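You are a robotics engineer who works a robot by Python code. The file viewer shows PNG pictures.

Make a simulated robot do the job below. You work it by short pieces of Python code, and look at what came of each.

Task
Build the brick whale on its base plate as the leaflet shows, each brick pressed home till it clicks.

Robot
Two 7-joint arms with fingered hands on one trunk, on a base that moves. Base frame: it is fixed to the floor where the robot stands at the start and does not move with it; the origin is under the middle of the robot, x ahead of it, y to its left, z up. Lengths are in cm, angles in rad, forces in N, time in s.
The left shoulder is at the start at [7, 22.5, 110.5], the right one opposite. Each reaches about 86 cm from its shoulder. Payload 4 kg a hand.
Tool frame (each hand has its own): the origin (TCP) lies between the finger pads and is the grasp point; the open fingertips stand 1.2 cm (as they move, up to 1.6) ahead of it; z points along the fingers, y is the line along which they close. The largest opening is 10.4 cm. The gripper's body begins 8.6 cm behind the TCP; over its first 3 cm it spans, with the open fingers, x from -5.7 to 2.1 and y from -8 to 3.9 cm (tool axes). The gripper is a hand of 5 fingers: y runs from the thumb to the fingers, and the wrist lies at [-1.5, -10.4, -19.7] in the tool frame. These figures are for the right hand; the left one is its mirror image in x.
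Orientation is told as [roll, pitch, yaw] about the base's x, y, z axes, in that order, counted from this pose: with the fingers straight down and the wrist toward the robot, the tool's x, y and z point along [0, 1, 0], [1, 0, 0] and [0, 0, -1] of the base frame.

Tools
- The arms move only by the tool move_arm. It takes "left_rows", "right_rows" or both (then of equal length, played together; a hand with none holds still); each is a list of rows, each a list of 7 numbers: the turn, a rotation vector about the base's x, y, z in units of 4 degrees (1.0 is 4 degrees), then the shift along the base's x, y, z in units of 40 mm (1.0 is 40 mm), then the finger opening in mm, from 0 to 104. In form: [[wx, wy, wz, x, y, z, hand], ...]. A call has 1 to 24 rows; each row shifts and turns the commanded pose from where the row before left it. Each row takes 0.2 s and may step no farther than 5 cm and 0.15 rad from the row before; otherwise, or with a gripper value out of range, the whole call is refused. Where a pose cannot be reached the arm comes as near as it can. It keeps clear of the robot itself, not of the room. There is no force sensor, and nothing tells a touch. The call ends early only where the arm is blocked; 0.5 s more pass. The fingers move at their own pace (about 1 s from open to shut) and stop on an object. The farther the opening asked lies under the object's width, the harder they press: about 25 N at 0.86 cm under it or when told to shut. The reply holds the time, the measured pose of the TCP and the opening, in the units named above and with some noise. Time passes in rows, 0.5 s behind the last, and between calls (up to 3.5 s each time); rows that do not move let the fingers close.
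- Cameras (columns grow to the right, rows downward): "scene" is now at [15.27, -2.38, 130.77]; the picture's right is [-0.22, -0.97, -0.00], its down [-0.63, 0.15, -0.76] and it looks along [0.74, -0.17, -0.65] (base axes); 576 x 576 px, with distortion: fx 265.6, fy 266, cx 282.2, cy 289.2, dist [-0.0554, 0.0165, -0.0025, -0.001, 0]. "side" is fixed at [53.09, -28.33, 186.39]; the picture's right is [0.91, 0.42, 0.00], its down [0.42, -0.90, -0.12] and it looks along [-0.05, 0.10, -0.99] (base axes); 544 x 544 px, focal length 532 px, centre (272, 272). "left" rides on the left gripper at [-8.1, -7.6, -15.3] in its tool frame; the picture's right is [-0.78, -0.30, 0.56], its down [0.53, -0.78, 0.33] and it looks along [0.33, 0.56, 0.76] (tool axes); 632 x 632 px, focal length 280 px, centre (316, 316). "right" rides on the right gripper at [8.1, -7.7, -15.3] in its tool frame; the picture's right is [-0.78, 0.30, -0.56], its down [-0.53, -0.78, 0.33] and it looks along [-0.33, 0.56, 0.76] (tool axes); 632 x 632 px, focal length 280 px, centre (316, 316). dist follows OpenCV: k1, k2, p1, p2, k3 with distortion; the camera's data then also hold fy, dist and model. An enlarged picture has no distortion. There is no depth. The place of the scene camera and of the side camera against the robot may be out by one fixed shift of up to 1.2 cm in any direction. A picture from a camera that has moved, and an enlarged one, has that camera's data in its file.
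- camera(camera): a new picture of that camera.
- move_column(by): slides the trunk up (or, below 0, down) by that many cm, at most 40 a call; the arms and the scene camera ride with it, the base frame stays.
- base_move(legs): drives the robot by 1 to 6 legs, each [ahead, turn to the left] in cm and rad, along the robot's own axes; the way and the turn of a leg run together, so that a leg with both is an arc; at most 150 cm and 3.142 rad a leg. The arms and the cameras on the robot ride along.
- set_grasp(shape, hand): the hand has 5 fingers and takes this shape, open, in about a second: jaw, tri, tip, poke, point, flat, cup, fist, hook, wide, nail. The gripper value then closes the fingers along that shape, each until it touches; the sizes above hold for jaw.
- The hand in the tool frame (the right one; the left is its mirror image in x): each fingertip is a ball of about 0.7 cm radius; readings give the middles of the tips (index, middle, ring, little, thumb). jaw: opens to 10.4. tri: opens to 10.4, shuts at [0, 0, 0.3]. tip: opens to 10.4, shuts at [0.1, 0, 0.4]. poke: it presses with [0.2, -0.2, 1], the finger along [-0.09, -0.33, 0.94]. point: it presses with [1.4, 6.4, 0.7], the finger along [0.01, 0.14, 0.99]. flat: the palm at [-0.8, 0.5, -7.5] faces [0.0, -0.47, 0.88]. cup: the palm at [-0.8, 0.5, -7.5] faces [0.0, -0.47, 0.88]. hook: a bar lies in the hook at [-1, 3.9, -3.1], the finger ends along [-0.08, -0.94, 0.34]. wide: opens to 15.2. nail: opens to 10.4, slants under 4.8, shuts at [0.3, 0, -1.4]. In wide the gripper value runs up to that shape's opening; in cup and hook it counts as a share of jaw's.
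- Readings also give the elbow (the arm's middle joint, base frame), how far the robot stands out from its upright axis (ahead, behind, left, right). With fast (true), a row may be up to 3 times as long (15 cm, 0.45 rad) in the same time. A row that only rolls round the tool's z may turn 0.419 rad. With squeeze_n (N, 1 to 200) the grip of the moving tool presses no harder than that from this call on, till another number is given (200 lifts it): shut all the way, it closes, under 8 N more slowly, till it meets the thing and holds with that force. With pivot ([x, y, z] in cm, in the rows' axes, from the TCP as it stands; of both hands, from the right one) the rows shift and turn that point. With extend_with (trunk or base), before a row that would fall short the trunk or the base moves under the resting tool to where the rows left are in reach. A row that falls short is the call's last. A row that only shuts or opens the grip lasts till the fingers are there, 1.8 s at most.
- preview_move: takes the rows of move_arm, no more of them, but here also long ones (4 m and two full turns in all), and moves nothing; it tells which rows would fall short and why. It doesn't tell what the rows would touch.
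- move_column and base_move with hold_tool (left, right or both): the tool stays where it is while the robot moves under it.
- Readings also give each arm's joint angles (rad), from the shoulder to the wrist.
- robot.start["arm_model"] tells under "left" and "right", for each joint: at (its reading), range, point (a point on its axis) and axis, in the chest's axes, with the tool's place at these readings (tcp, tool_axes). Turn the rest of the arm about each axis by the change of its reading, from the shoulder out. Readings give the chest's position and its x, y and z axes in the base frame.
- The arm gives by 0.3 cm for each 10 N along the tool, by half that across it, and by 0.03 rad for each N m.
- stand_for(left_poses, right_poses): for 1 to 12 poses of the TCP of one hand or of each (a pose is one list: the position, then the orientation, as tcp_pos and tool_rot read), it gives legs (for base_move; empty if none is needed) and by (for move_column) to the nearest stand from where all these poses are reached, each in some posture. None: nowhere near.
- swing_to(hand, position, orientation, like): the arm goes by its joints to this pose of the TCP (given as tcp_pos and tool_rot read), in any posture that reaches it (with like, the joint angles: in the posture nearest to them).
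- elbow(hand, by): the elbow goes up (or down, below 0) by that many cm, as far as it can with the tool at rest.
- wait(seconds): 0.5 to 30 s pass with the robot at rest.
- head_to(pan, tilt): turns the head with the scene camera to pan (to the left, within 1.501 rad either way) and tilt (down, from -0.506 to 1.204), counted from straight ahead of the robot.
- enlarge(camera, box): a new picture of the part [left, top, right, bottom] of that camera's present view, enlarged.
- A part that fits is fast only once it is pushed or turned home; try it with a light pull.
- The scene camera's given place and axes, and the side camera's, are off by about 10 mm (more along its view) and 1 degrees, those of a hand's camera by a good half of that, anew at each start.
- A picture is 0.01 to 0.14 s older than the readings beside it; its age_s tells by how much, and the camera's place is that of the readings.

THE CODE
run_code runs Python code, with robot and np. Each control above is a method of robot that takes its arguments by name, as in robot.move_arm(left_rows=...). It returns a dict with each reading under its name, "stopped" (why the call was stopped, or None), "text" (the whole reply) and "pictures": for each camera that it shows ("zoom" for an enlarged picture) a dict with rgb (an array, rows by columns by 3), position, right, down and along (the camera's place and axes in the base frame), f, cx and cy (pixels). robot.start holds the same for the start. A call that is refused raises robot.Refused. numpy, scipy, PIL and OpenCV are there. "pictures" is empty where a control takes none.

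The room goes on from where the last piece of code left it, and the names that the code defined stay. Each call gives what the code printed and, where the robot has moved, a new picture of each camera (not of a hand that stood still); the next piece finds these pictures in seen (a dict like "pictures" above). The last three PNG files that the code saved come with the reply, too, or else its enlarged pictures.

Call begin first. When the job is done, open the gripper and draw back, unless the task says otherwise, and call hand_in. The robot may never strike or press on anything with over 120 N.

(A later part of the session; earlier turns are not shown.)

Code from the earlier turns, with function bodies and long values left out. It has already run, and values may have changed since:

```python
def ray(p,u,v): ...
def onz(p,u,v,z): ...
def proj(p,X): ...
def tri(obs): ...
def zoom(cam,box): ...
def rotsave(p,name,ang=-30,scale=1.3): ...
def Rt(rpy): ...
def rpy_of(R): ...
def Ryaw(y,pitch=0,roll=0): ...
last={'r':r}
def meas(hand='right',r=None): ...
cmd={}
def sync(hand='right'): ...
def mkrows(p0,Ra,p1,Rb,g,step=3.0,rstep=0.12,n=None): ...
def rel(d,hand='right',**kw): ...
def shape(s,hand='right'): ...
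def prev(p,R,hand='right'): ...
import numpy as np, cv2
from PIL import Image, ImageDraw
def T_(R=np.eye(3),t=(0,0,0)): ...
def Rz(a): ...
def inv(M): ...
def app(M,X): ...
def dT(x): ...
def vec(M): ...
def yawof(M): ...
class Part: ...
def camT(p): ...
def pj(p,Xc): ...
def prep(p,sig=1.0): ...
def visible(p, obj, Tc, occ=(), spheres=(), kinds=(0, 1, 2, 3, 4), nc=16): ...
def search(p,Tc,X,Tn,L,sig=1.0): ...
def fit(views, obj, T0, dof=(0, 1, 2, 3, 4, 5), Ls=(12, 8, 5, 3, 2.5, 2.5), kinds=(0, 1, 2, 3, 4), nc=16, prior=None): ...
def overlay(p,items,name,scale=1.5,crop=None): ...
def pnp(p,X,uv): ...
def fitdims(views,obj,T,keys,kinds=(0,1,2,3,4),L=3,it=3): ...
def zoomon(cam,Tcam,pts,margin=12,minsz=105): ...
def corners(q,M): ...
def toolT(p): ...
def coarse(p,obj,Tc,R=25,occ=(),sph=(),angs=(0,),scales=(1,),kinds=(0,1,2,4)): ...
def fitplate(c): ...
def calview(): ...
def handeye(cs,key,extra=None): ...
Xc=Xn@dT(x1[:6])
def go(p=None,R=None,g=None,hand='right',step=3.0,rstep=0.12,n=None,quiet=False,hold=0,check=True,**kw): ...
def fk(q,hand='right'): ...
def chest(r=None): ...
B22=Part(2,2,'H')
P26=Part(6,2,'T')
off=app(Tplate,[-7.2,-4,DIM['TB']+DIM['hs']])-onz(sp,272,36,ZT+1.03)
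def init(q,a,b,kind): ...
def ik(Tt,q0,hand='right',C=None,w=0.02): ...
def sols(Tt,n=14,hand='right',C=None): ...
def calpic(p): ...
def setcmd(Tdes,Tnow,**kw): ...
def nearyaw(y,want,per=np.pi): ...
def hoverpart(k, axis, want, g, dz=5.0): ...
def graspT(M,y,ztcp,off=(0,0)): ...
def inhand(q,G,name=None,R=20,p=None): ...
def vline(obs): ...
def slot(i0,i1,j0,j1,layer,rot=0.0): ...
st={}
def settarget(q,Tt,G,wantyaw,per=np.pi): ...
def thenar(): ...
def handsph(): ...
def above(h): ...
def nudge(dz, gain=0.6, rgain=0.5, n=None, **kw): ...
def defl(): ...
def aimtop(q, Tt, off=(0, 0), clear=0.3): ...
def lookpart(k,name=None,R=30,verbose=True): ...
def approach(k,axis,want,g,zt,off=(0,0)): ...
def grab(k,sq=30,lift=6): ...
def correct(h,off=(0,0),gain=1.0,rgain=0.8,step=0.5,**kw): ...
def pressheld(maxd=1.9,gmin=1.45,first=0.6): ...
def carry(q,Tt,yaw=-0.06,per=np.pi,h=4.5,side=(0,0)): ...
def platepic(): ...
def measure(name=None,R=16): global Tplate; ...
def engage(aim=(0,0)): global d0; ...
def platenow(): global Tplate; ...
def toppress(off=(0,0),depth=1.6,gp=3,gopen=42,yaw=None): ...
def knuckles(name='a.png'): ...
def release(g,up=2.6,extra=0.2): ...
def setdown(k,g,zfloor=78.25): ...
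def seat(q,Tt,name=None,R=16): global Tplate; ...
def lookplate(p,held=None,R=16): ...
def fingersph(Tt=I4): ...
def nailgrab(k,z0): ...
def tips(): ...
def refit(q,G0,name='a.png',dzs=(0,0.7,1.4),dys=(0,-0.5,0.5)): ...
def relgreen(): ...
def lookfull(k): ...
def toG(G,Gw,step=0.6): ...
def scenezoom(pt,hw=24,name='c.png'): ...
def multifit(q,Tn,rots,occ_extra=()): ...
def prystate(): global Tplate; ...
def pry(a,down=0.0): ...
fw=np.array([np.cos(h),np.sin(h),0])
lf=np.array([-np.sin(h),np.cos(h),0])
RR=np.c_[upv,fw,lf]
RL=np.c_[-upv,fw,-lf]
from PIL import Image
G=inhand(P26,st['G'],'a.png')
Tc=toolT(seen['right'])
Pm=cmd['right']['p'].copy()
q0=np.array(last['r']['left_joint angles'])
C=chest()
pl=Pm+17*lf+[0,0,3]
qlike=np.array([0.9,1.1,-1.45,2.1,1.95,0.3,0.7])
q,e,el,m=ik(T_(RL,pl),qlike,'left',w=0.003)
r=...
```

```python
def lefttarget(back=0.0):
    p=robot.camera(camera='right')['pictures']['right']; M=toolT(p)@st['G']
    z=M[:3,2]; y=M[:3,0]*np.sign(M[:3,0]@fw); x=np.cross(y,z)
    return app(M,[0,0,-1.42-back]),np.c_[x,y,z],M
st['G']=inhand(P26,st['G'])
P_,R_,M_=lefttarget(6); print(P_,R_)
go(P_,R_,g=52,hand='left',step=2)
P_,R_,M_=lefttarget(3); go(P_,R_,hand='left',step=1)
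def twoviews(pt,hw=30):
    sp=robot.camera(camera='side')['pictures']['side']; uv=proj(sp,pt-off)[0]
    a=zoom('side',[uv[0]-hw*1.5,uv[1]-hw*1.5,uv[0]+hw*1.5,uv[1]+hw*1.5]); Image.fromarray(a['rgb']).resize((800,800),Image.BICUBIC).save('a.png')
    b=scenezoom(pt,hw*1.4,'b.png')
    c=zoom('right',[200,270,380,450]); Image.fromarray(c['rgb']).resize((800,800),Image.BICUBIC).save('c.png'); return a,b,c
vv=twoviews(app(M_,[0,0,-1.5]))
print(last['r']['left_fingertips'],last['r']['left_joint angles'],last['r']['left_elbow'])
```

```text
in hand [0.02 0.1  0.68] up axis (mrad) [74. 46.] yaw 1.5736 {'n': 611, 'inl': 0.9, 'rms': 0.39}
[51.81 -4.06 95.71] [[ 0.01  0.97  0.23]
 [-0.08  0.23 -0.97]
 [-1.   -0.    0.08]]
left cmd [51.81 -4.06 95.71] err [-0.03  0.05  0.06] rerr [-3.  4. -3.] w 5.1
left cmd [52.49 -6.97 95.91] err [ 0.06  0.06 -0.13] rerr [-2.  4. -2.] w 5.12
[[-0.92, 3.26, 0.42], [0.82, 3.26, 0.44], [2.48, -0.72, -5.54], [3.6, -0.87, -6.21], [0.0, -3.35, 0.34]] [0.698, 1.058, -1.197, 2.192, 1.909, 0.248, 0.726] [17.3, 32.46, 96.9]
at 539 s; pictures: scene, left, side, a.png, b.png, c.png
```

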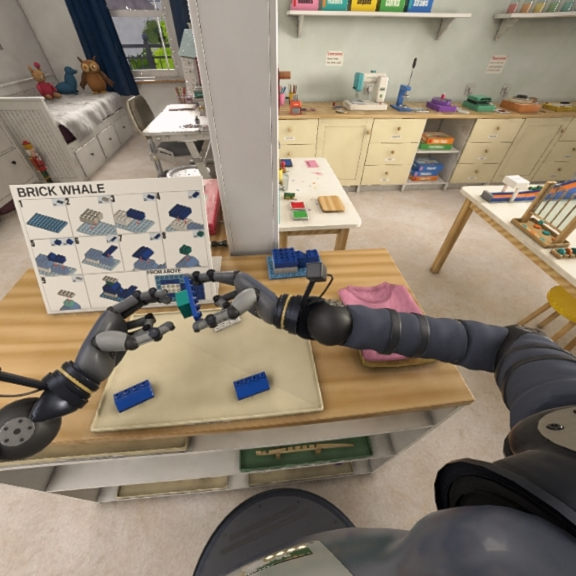

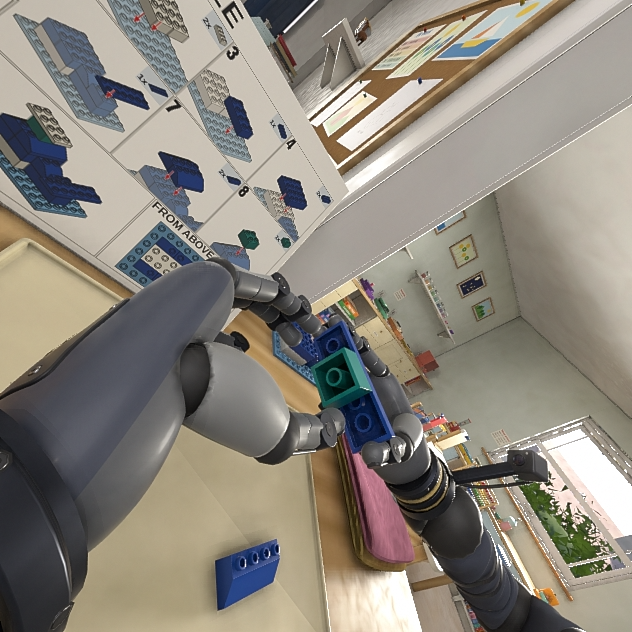

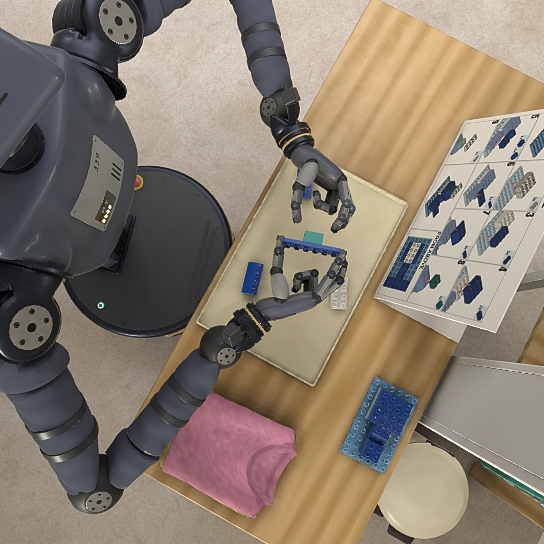

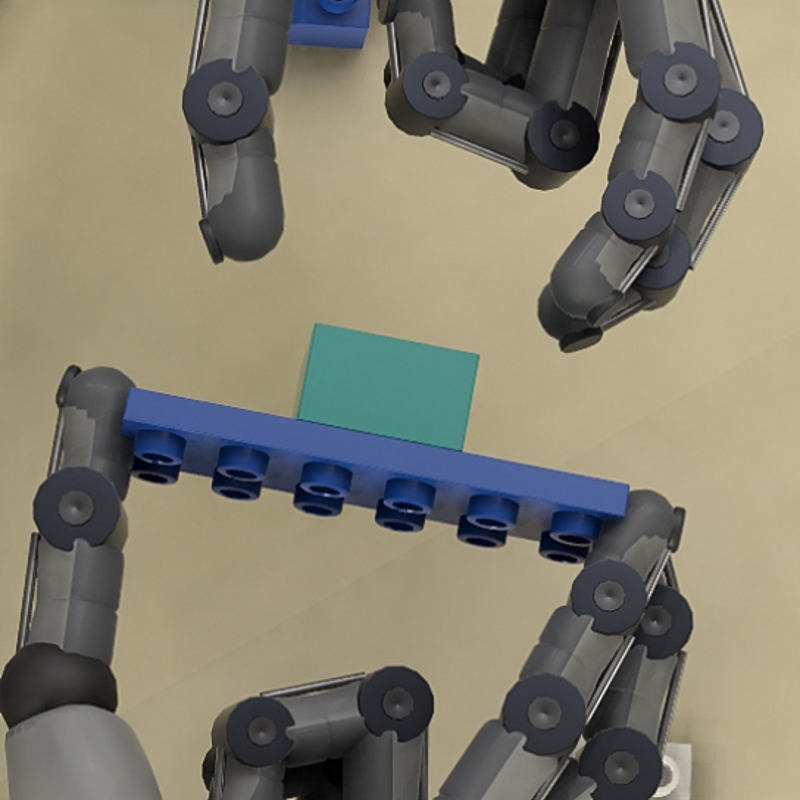

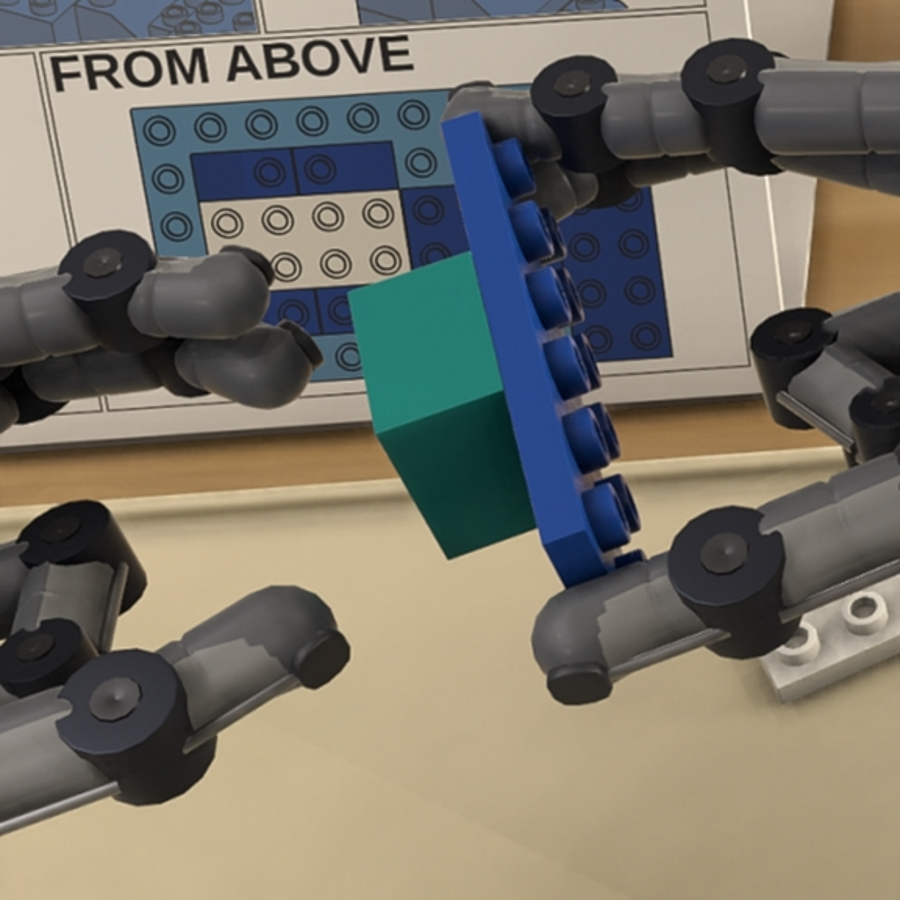

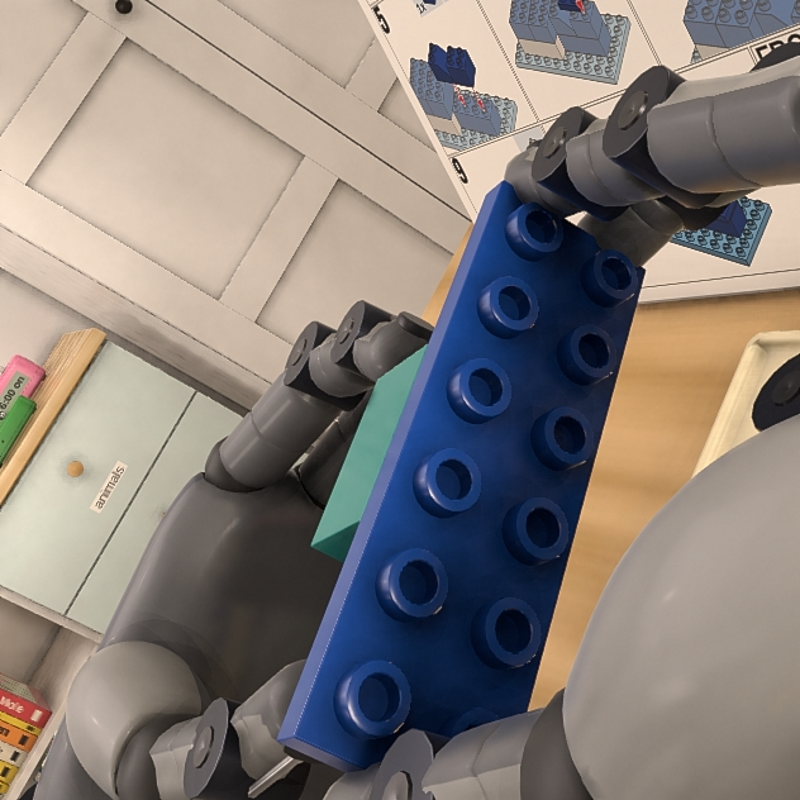

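```python
def drawtips(pic,Wfix=np.zeros(3),Tcam=None,name='a.png',size=900):
    r=last['r']; lp,lR=meas('left'); tp=[lp+lR@np.array(r['left_fingertips'][i]) for i in (0,1,4)]
    W=inv(camT(pic) if Tcam is None else Tcam)@T_(t=Wfix); s=size/pic['rgb'].shape[0]
    im=Image.fromarray(pic['rgb']).resize((size,size),Image.BICUBIC); d=ImageDraw.Draw(im)
    for t in tp:
        c=app(W,t); uv=pj(pic,c[None])[0]*s; rr=0.7*pic['f']/c[2]*s; d.ellipse([uv[0]-rr,uv[1]-rr,uv[0]+rr,uv[1]+rr],outline='red')
    for q,M in ((P26,M_),(B22,M_@T_(t=[0,0,-1.92]))):
        for e in q.geom()[1]:
            uv=pj(pic,app(W@M,[e[0],e[1]]))*s; d.line([tuple(x) for x in uv],fill='yellow')
    im.save(name)
drawtips(vv[1],name='b.png'); drawtips(vv[2],Tcam=toolT(vv[2])@Xc,name='c.png'); drawtips(vv[0],Wfix=-off,name='a.png')
```

```text
at 539 s; pictures: b.png, c.png, a.png
```

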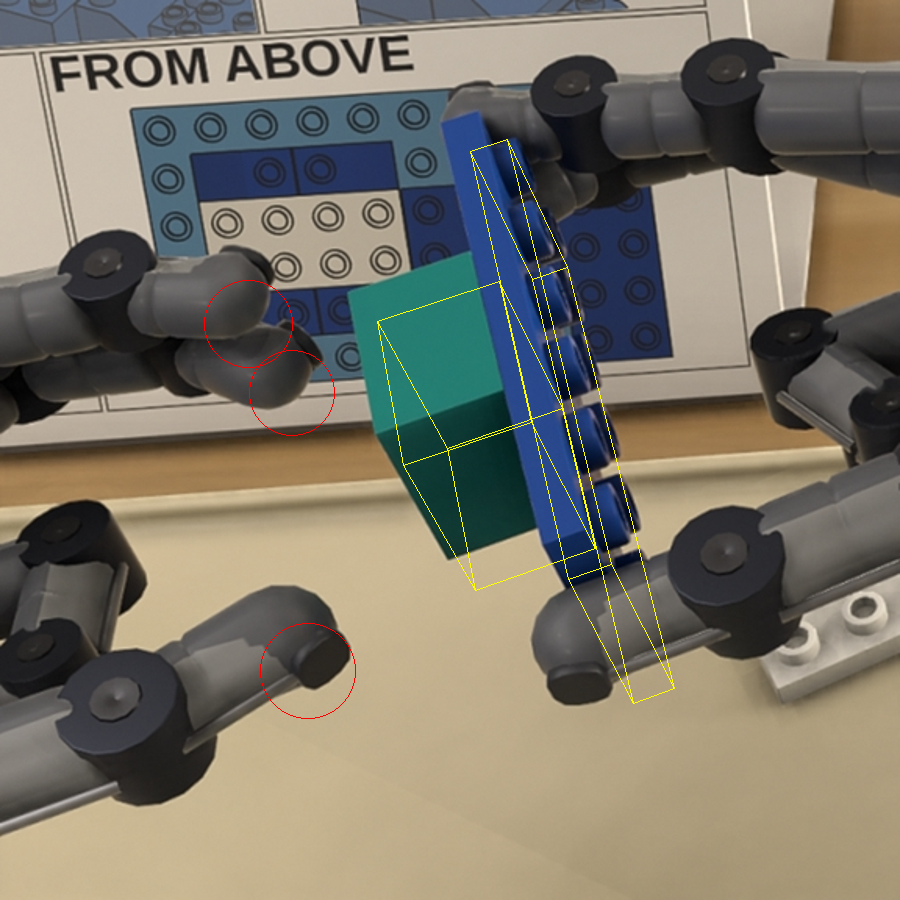

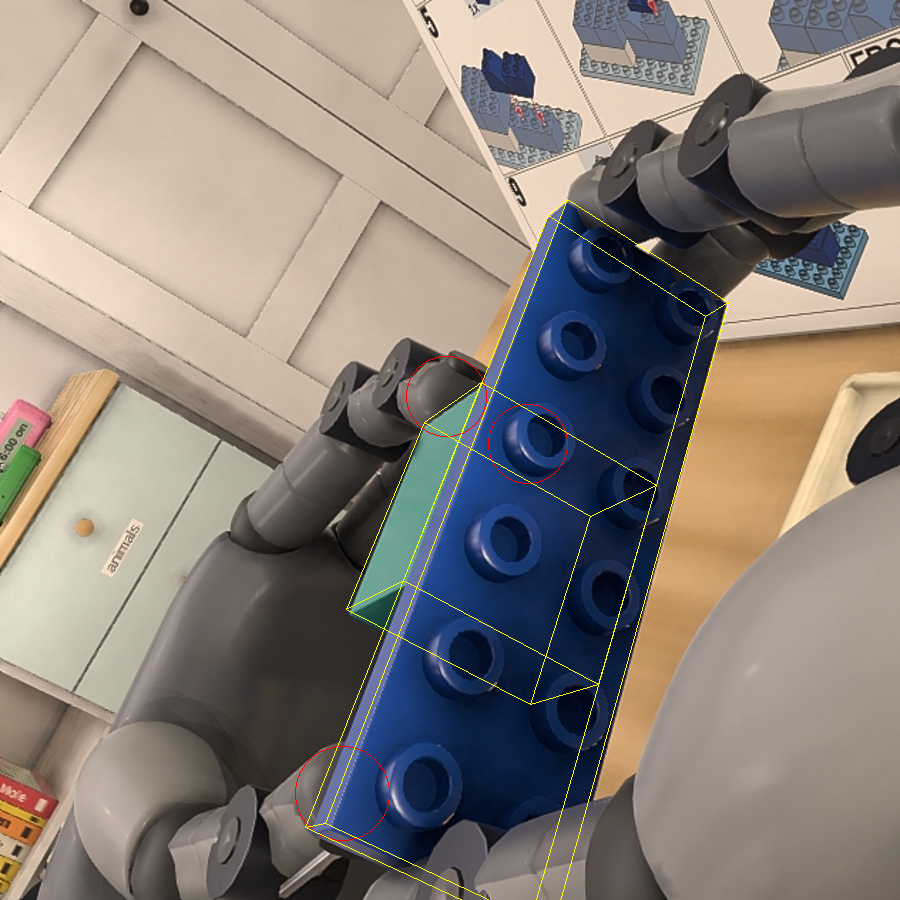

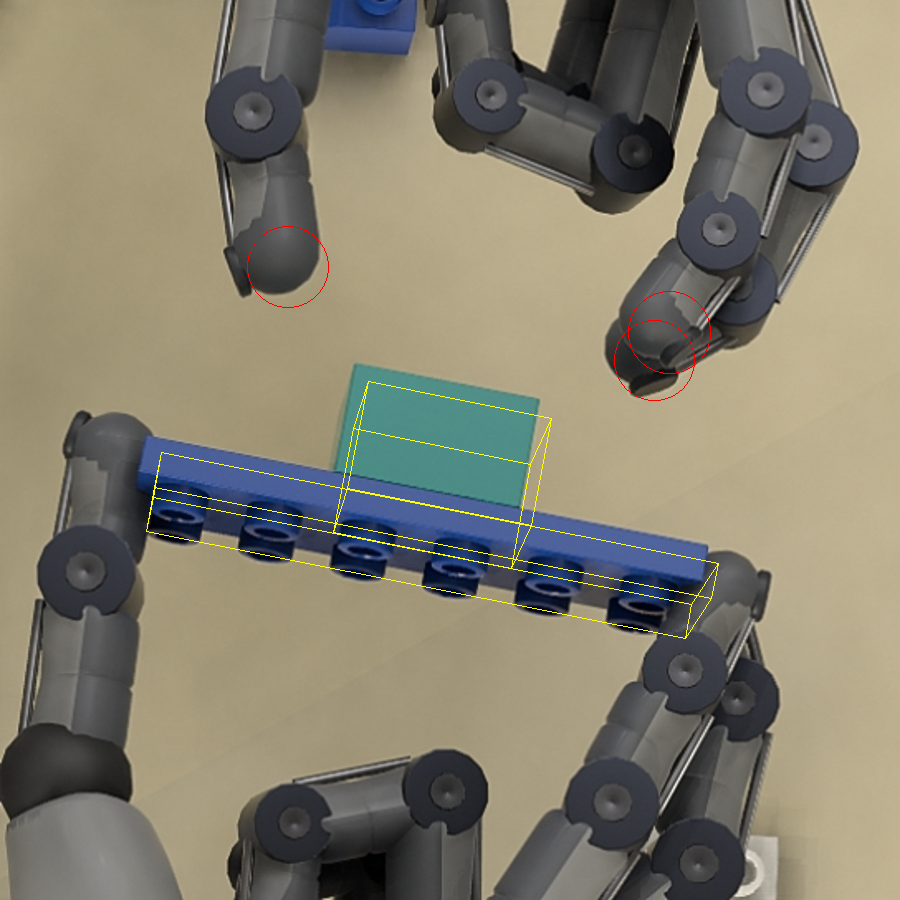

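```python
st['G']=inhand(P26,st['G'])
P_,R_,M_=lefttarget(0.05); go(P_,R_,g=46,hand='left',step=0.7)
vv=twoviews(app(M_,[0,0,-1.0]),hw=24)
r=go(g=0,hand='left',squeeze_n=25,hold=2); print(r['left_fingertips'],r['right_width'])
st['G']=inhand(P26,st['G'])
vv=twoviews(app(M_,[0,0,-1.0]),hw=24)
```

```text
in hand [-0.01  0.09  0.66] up axis (mrad) [76. 48.] yaw 1.5649 {'n': 613, 'inl': 0.91, 'rms': 0.39}
left cmd [53.14 -9.84 96.12] err [-0.05 -0.06 -0.05] rerr [-3.  3. -6.] w 4.58
left cmd [53.14 -9.84 96.12] err [-0.08 -0.03  0.  ] rerr [-3.  5. -6.] w 2.26
[[-0.74, 1.96, 0.41], [0.9, 1.96, 0.25], [2.46, -0.66, -6.07], [3.67, -0.68, -6.71], [0.04, -2.15, 0.36]] 9.2
in hand [0.04 0.02 0.68] up axis (mrad) [69. 49.] yaw 1.5744 {'n': 613, 'inl': 0.91, 'rms': 0.39}
at 542 s; pictures: scene, left, side, a.png, b.png, c.png
```

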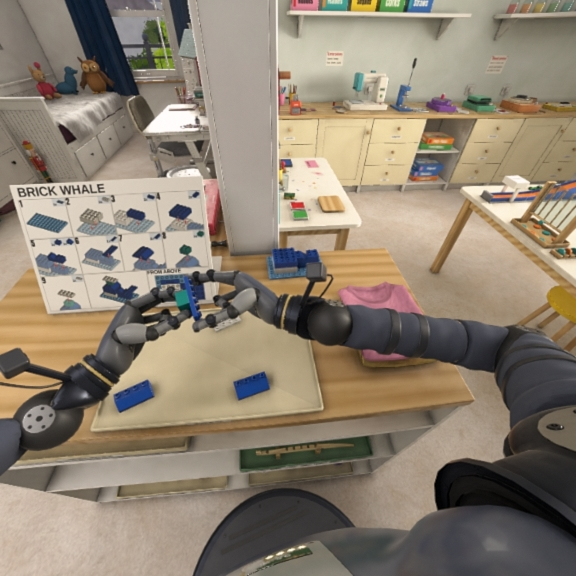

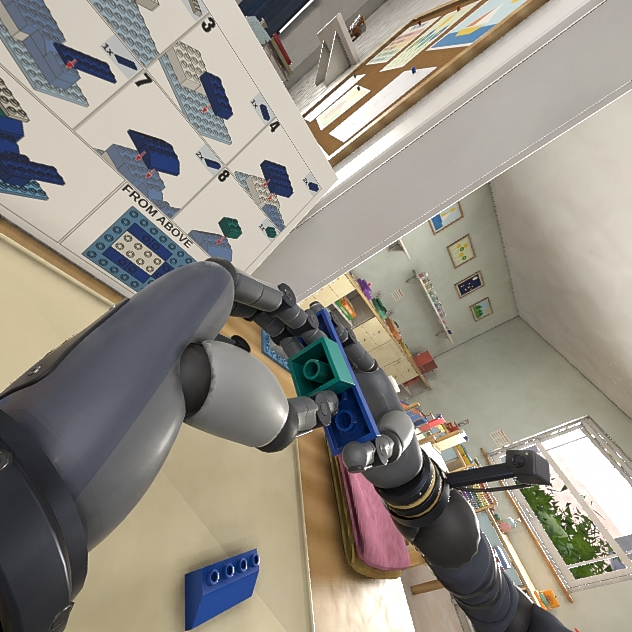

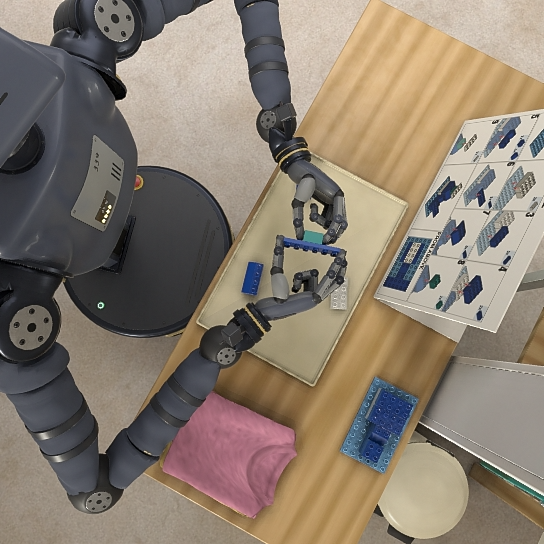

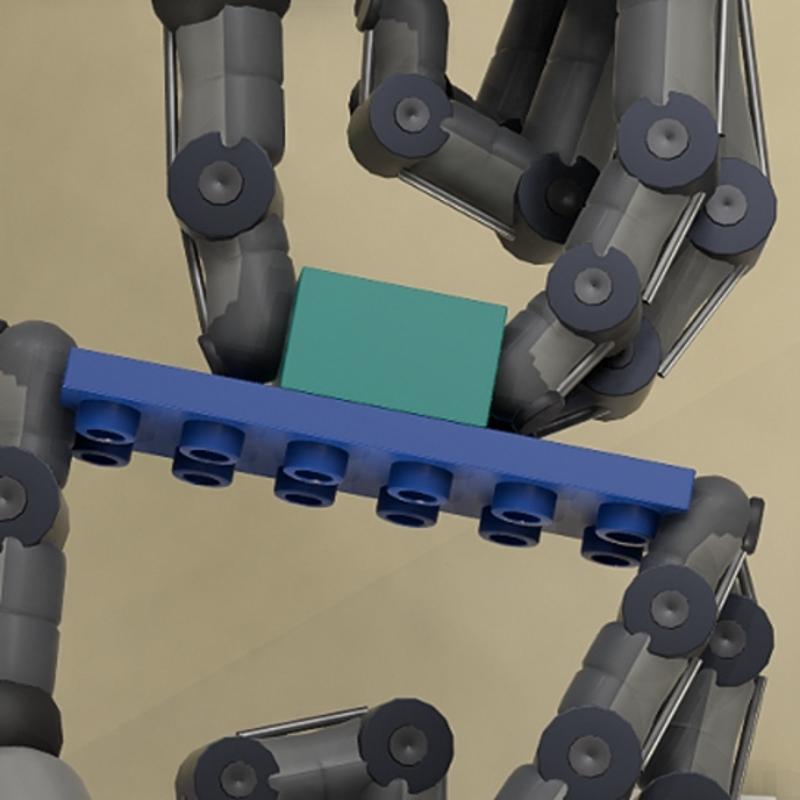

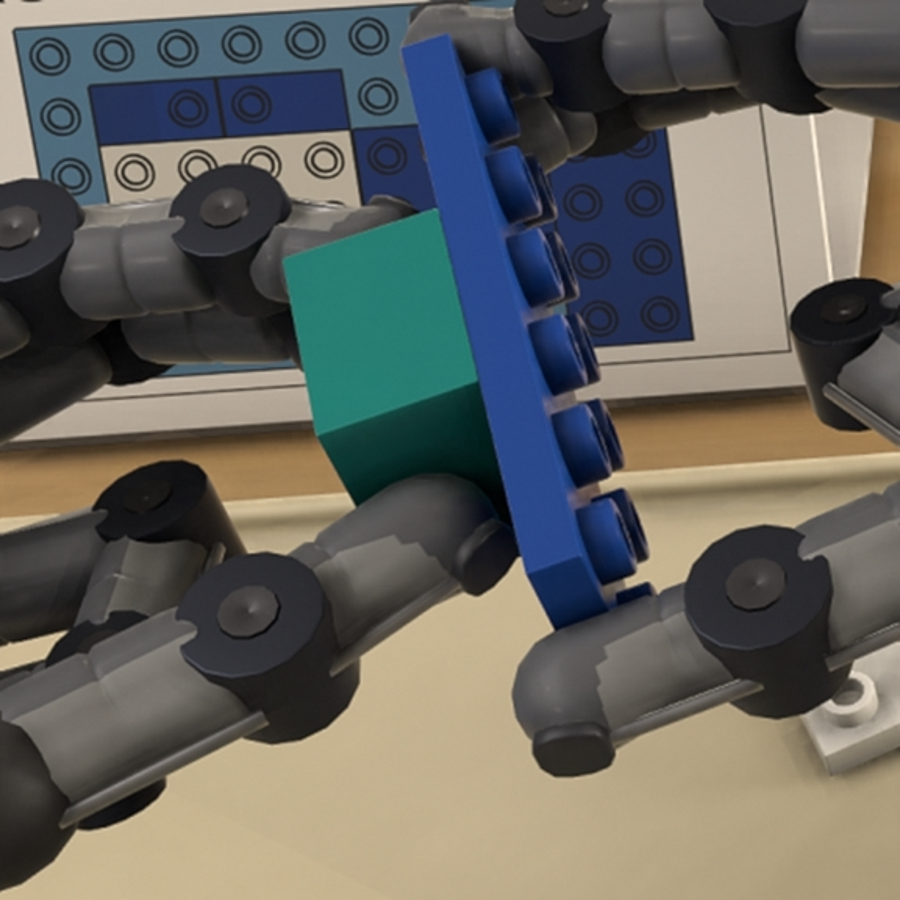

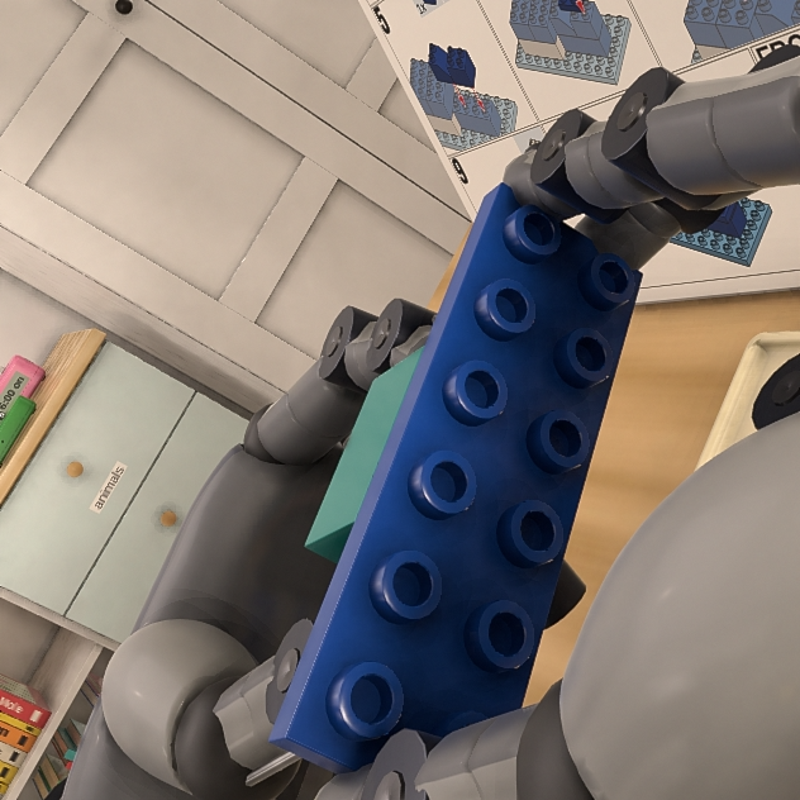

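```python
pl0=meas('left')[0]; pr0=meas('right')[0]; zl=cmd['left']['R'][:,2].copy(); pulled=0
def pullstep(d):
    global pulled
    rel(-d*zl,hand='left',step=0.25,quiet=True); pulled+=d
    dl=-(meas('left')[0]-pl0)@zl; dr=-(meas('right')[0]-pr0)@zl
    print('pulled',round(pulled,2),'left moved',round(dl,2),'right moved',round(dr,2),'w',last['r']['left_width'],last['r']['right_width'])
    st['G']=inhand(P26,st['G']); return dl,dr
for i in range(5):
    dl,dr=pullstep(0.35)
    if st['G'][2,3]>0.9 or (pulled>0.9 and dr<0.1): break
vv=twoviews(app(M_,[0,0,-1.0]),hw=24)
```

```text
pulled 0.35 left moved 0.22 right moved 0.28 w 2.17 9.25
in hand [0.03 0.05 0.74] up axis (mrad) [69. 49.] yaw 1.5737 {'n': 611, 'inl': 0.92, 'rms': 0.4}
pulled 0.7 left moved 0.89 right moved -0.05 w 2.17 3.92
in hand [0.38 0.25 0.89] up axis (mrad) [12. 15.] yaw 1.5554 {'n': 456, 'inl': 0.33, 'rms': 0.51}
pulled 1.05 left moved 1.21 right moved -0.24 w 2.02 2.62
in hand [0.61 0.34 1.34] up axis (mrad) [ -9. -13.] yaw 1.4997 {'n': 490, 'inl': 0.3, 'rms': 0.55}
at 545 s; pictures: scene, right, left, side, a.png, b.png, c.png
```

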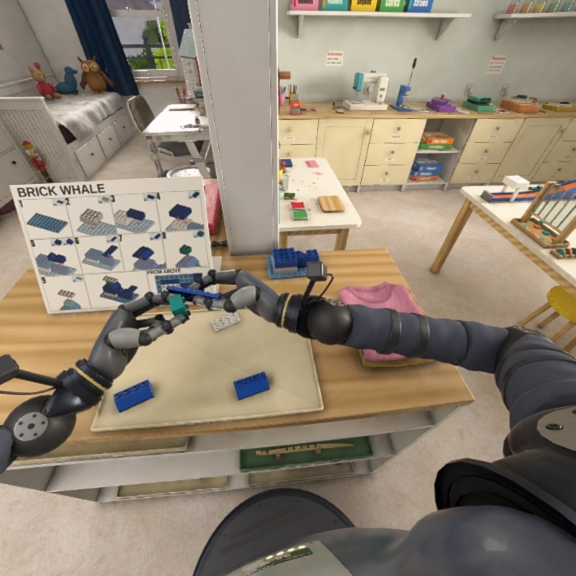

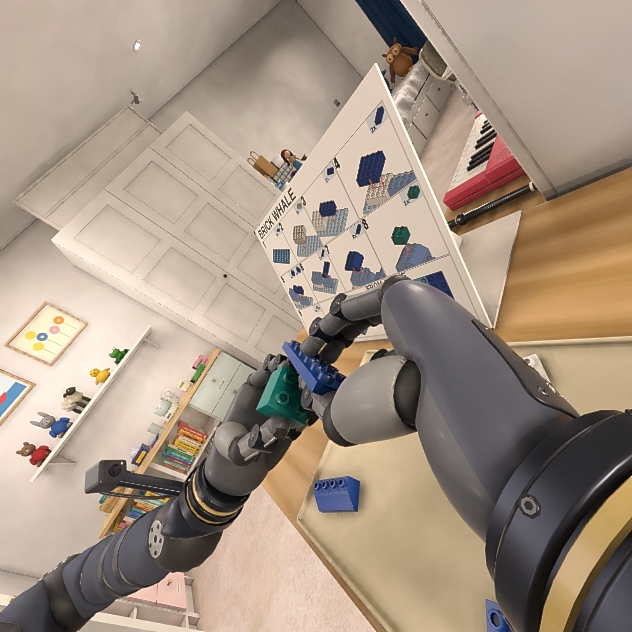

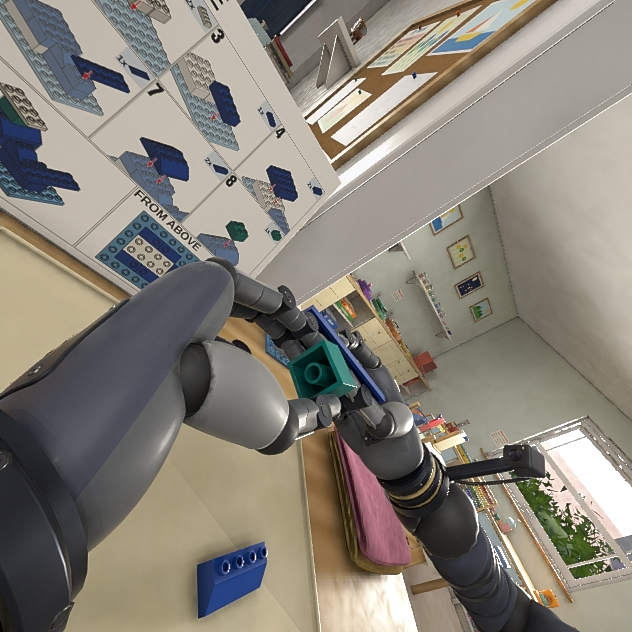

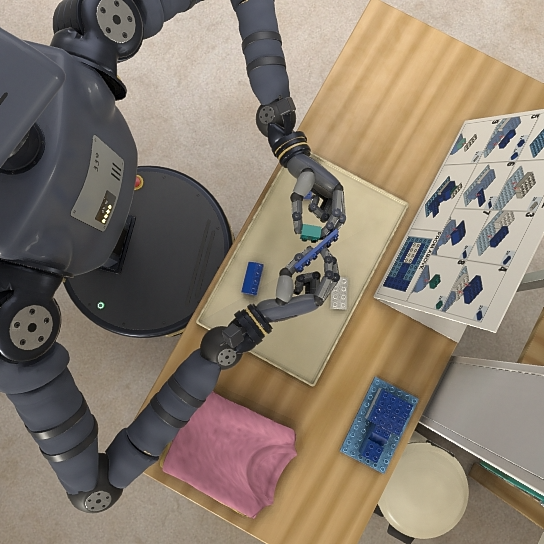

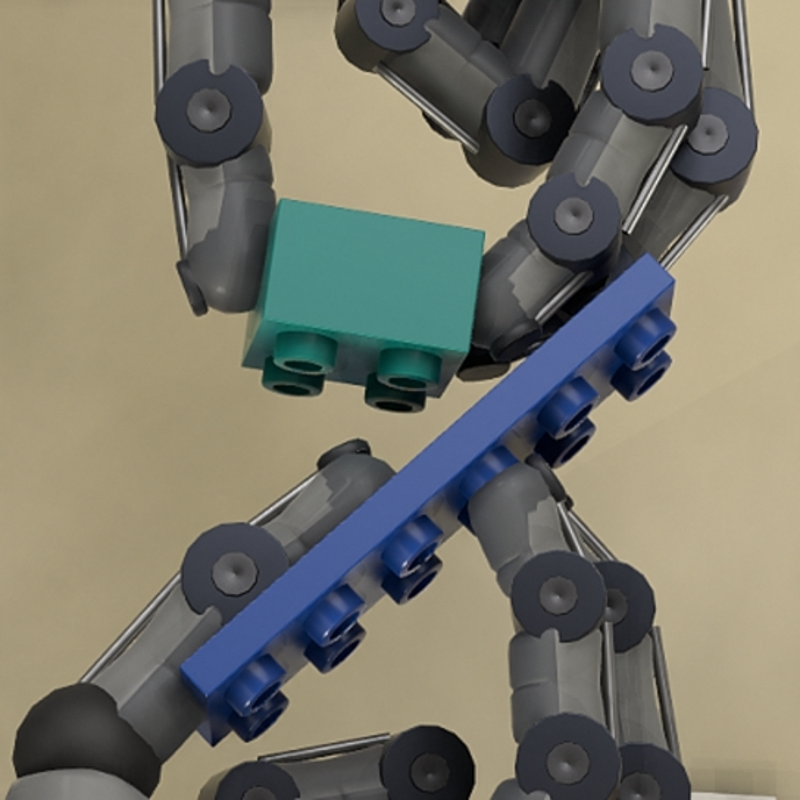

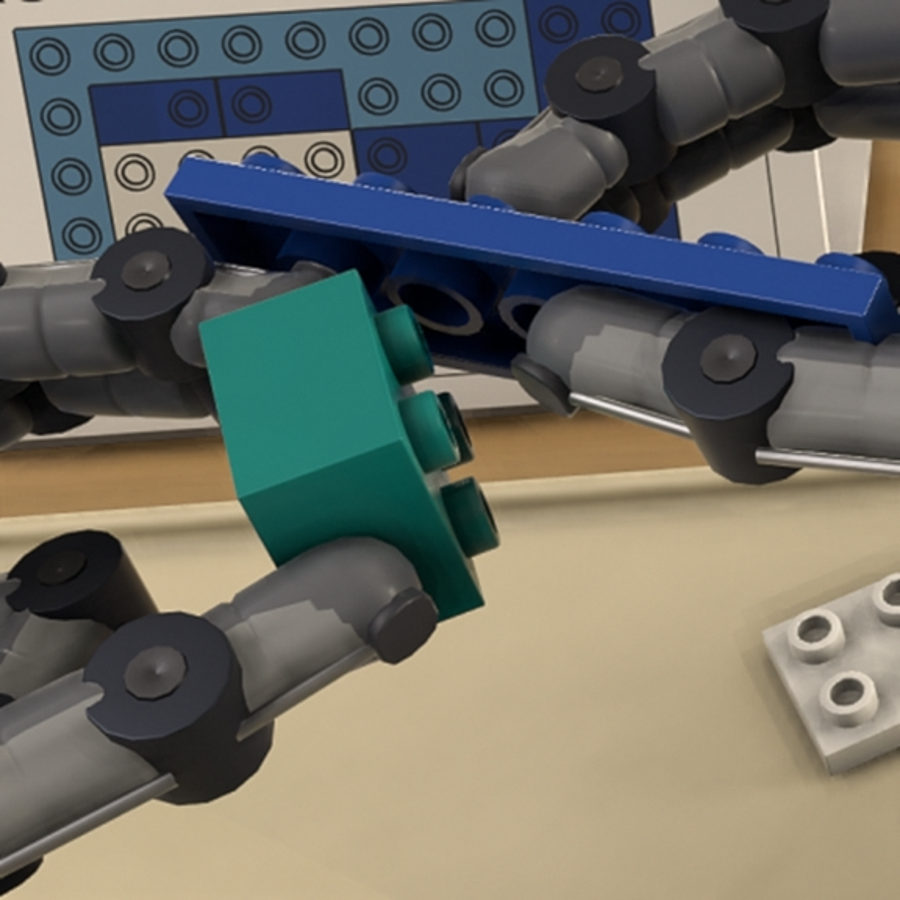

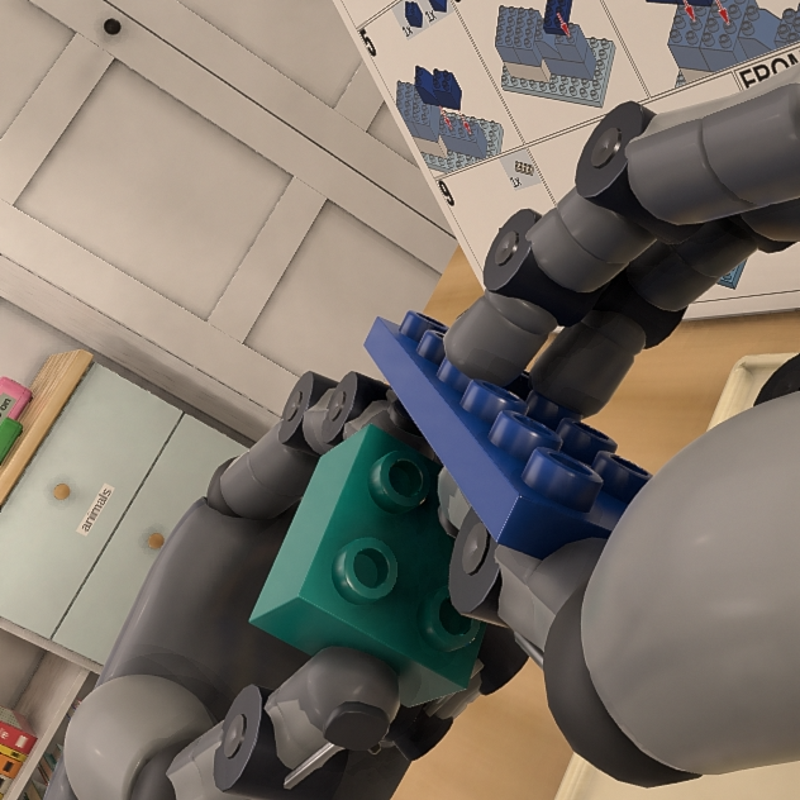

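```python
def both(d,step=0.8,**kw):
    cl,cr=cmd['left'],cmd['right']; n=int(np.ceil(np.linalg.norm(d)/step))
    L=mkrows(cl['p'],cl['R'],cl['p']+d,cl['R'],cl['g'],n=n); Rr=mkrows(cr['p'],cr['R'],cr['p']+d,cr['R'],cr['g'],n=n)
    t=robot.preview_move(left_rows=L,right_rows=Rr)['text']; assert 'short' not in t.replace('not short',''),t
    r=robot.move_arm(left_rows=L,right_rows=Rr,**kw); last['r']=r; cl['p']=cl['p']+d; cr['p']=cr['p']+d; print(r['stopped'],r['left_elbow'],r['right_elbow']); return r
go(g=0,squeeze_n=14,quiet=True); tips()
both(np.array([0,0,-5.]),step=0.5); tips()
dirn=np.array([-0.55,0.83,0])
for i in range(3):
    rel(0.6*dirn,hand='left',step=0.15,quiet=True); tips()
vv=twoviews(meas()[0],hw=30)
```

```text
w 2.74 [[0.79, 1.9, 0.31], [-0.89, 2.25, 0.15], [0.05, -0.69, -0.09]]
None [17.53, 30.43, 93.44] [34.48, -61.86, 88.7]
w 2.79 [[0.82, 2.02, 0.27], [-0.79, 2.34, 0.19], [0.13, -0.89, 0.0]]
w 2.48 [[0.79, 1.91, 0.46], [-0.9, 2.03, 0.23], [0.12, -0.8, 0.04]]
w 2.12 [[0.84, 1.91, 0.29], [-0.87, 1.8, 0.19], [0.07, -0.78, 0.04]]
w 1.97 [[0.81, 1.62, 0.24], [-0.79, 1.61, 0.07], [0.07, -0.78, 0.04]]
at 552 s; pictures: scene, right, left, side, a.png, b.png, c.png
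```

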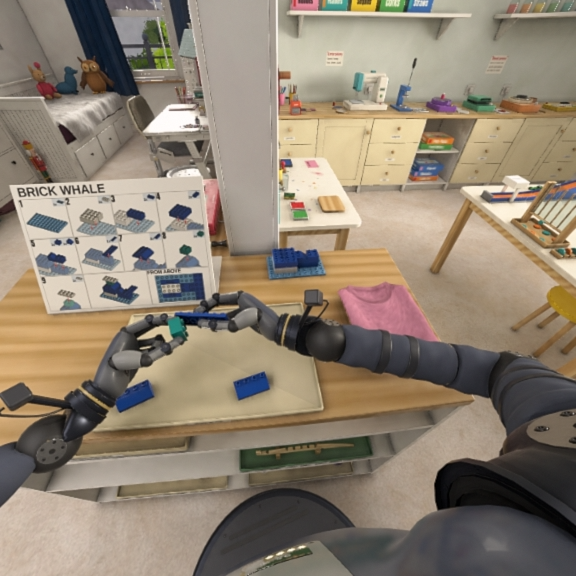

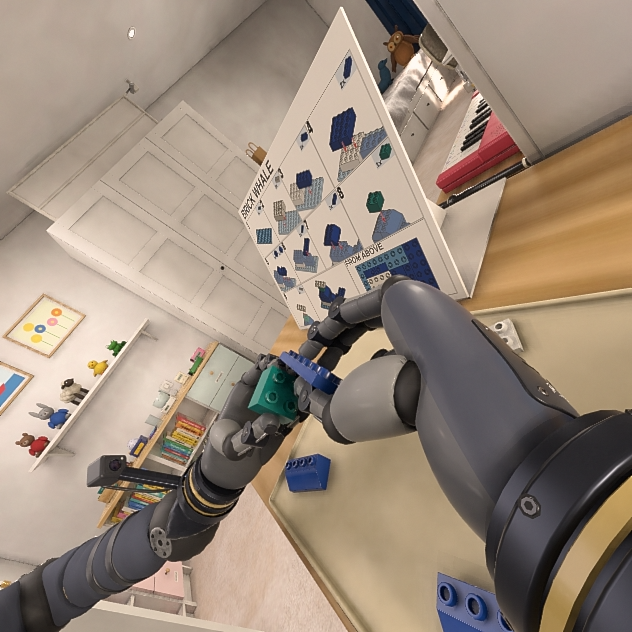

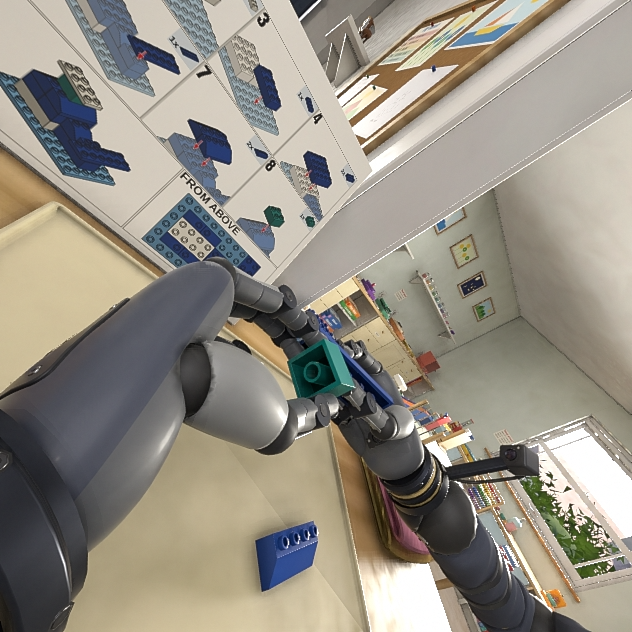

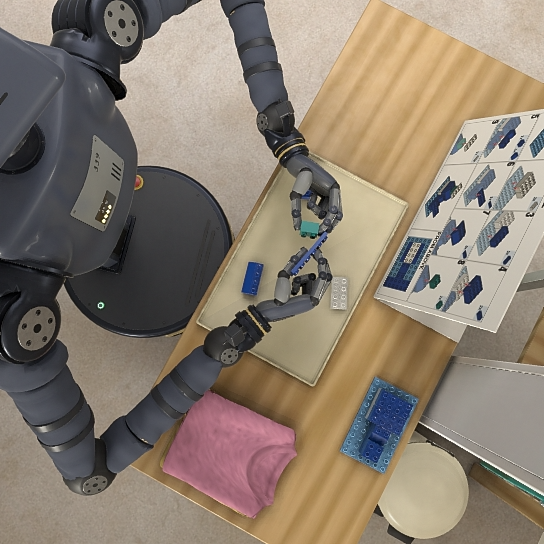

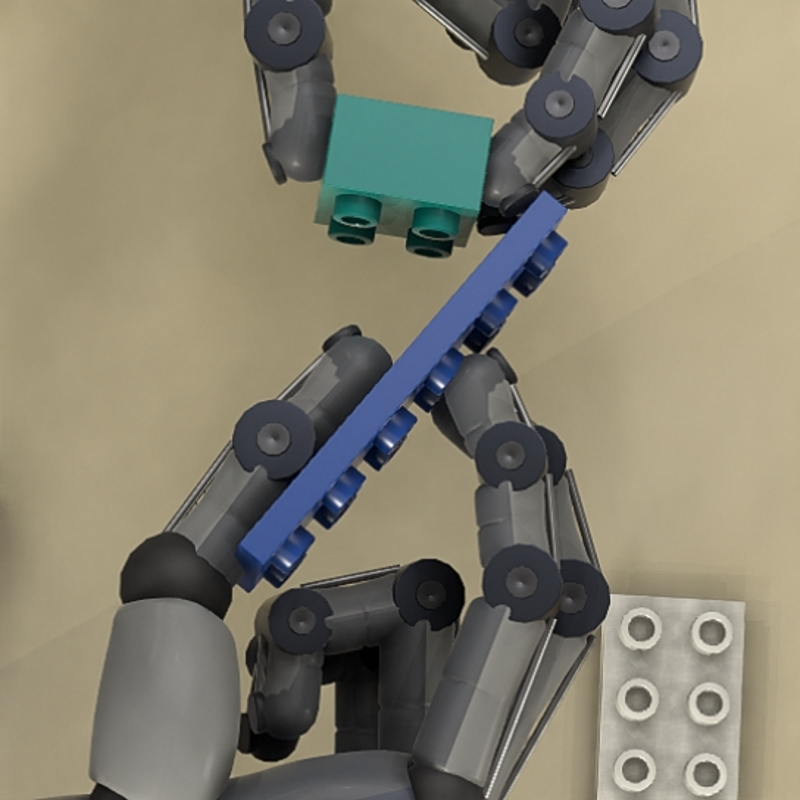

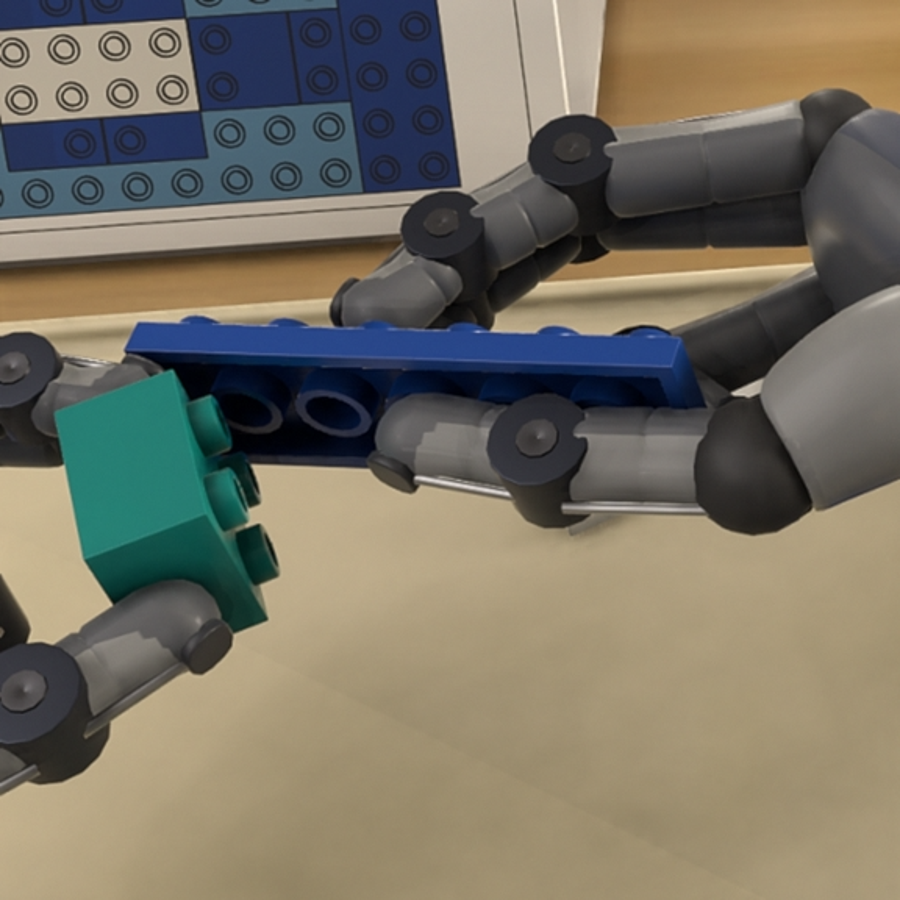

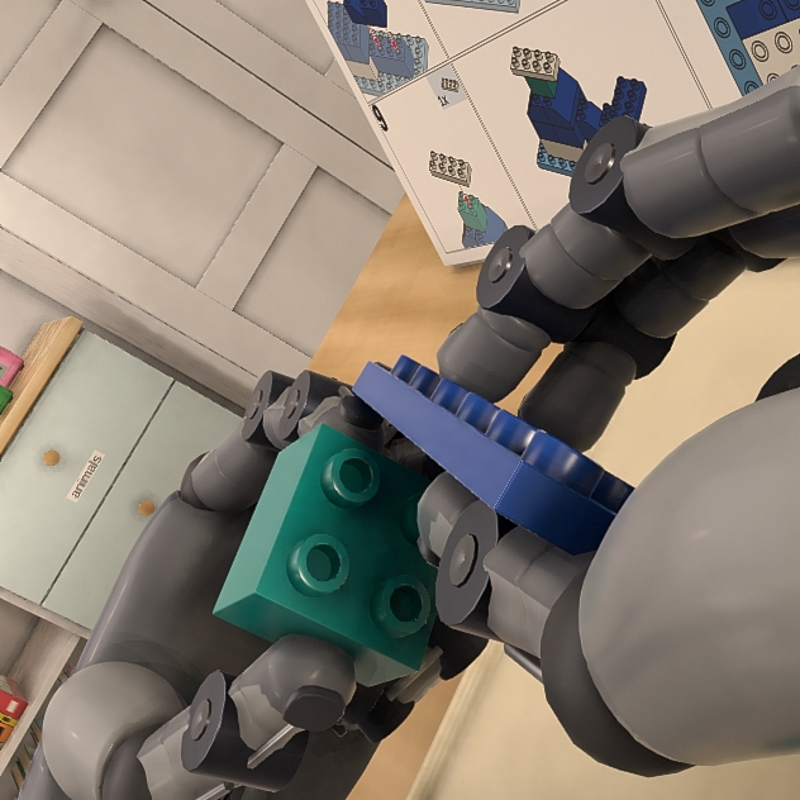

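```python
dirn=np.array([-0.95,0.3,0])
for i in range(3):
    rel(0.6*dirn,hand='left',step=0.15,quiet=True); tips()
vv=twoviews(meas()[0],hw=30)
```

```text
w 1.42 [[0.81, 1.57, 0.39], [-0.78, 1.41, 0.19], [0.1, -0.66, 0.2]]
w 1.38 [[0.88, 1.68, 0.43], [-0.81, 1.27, 0.14], [0.17, -0.71, 0.14]]
w 1.38 [[0.88, 1.68, 0.43], [-0.81, 1.27, 0.14], [0.16, -0.63, 0.11]]
at 555 s; pictures: scene, right, left, side, a.png, b.png, c.png
```

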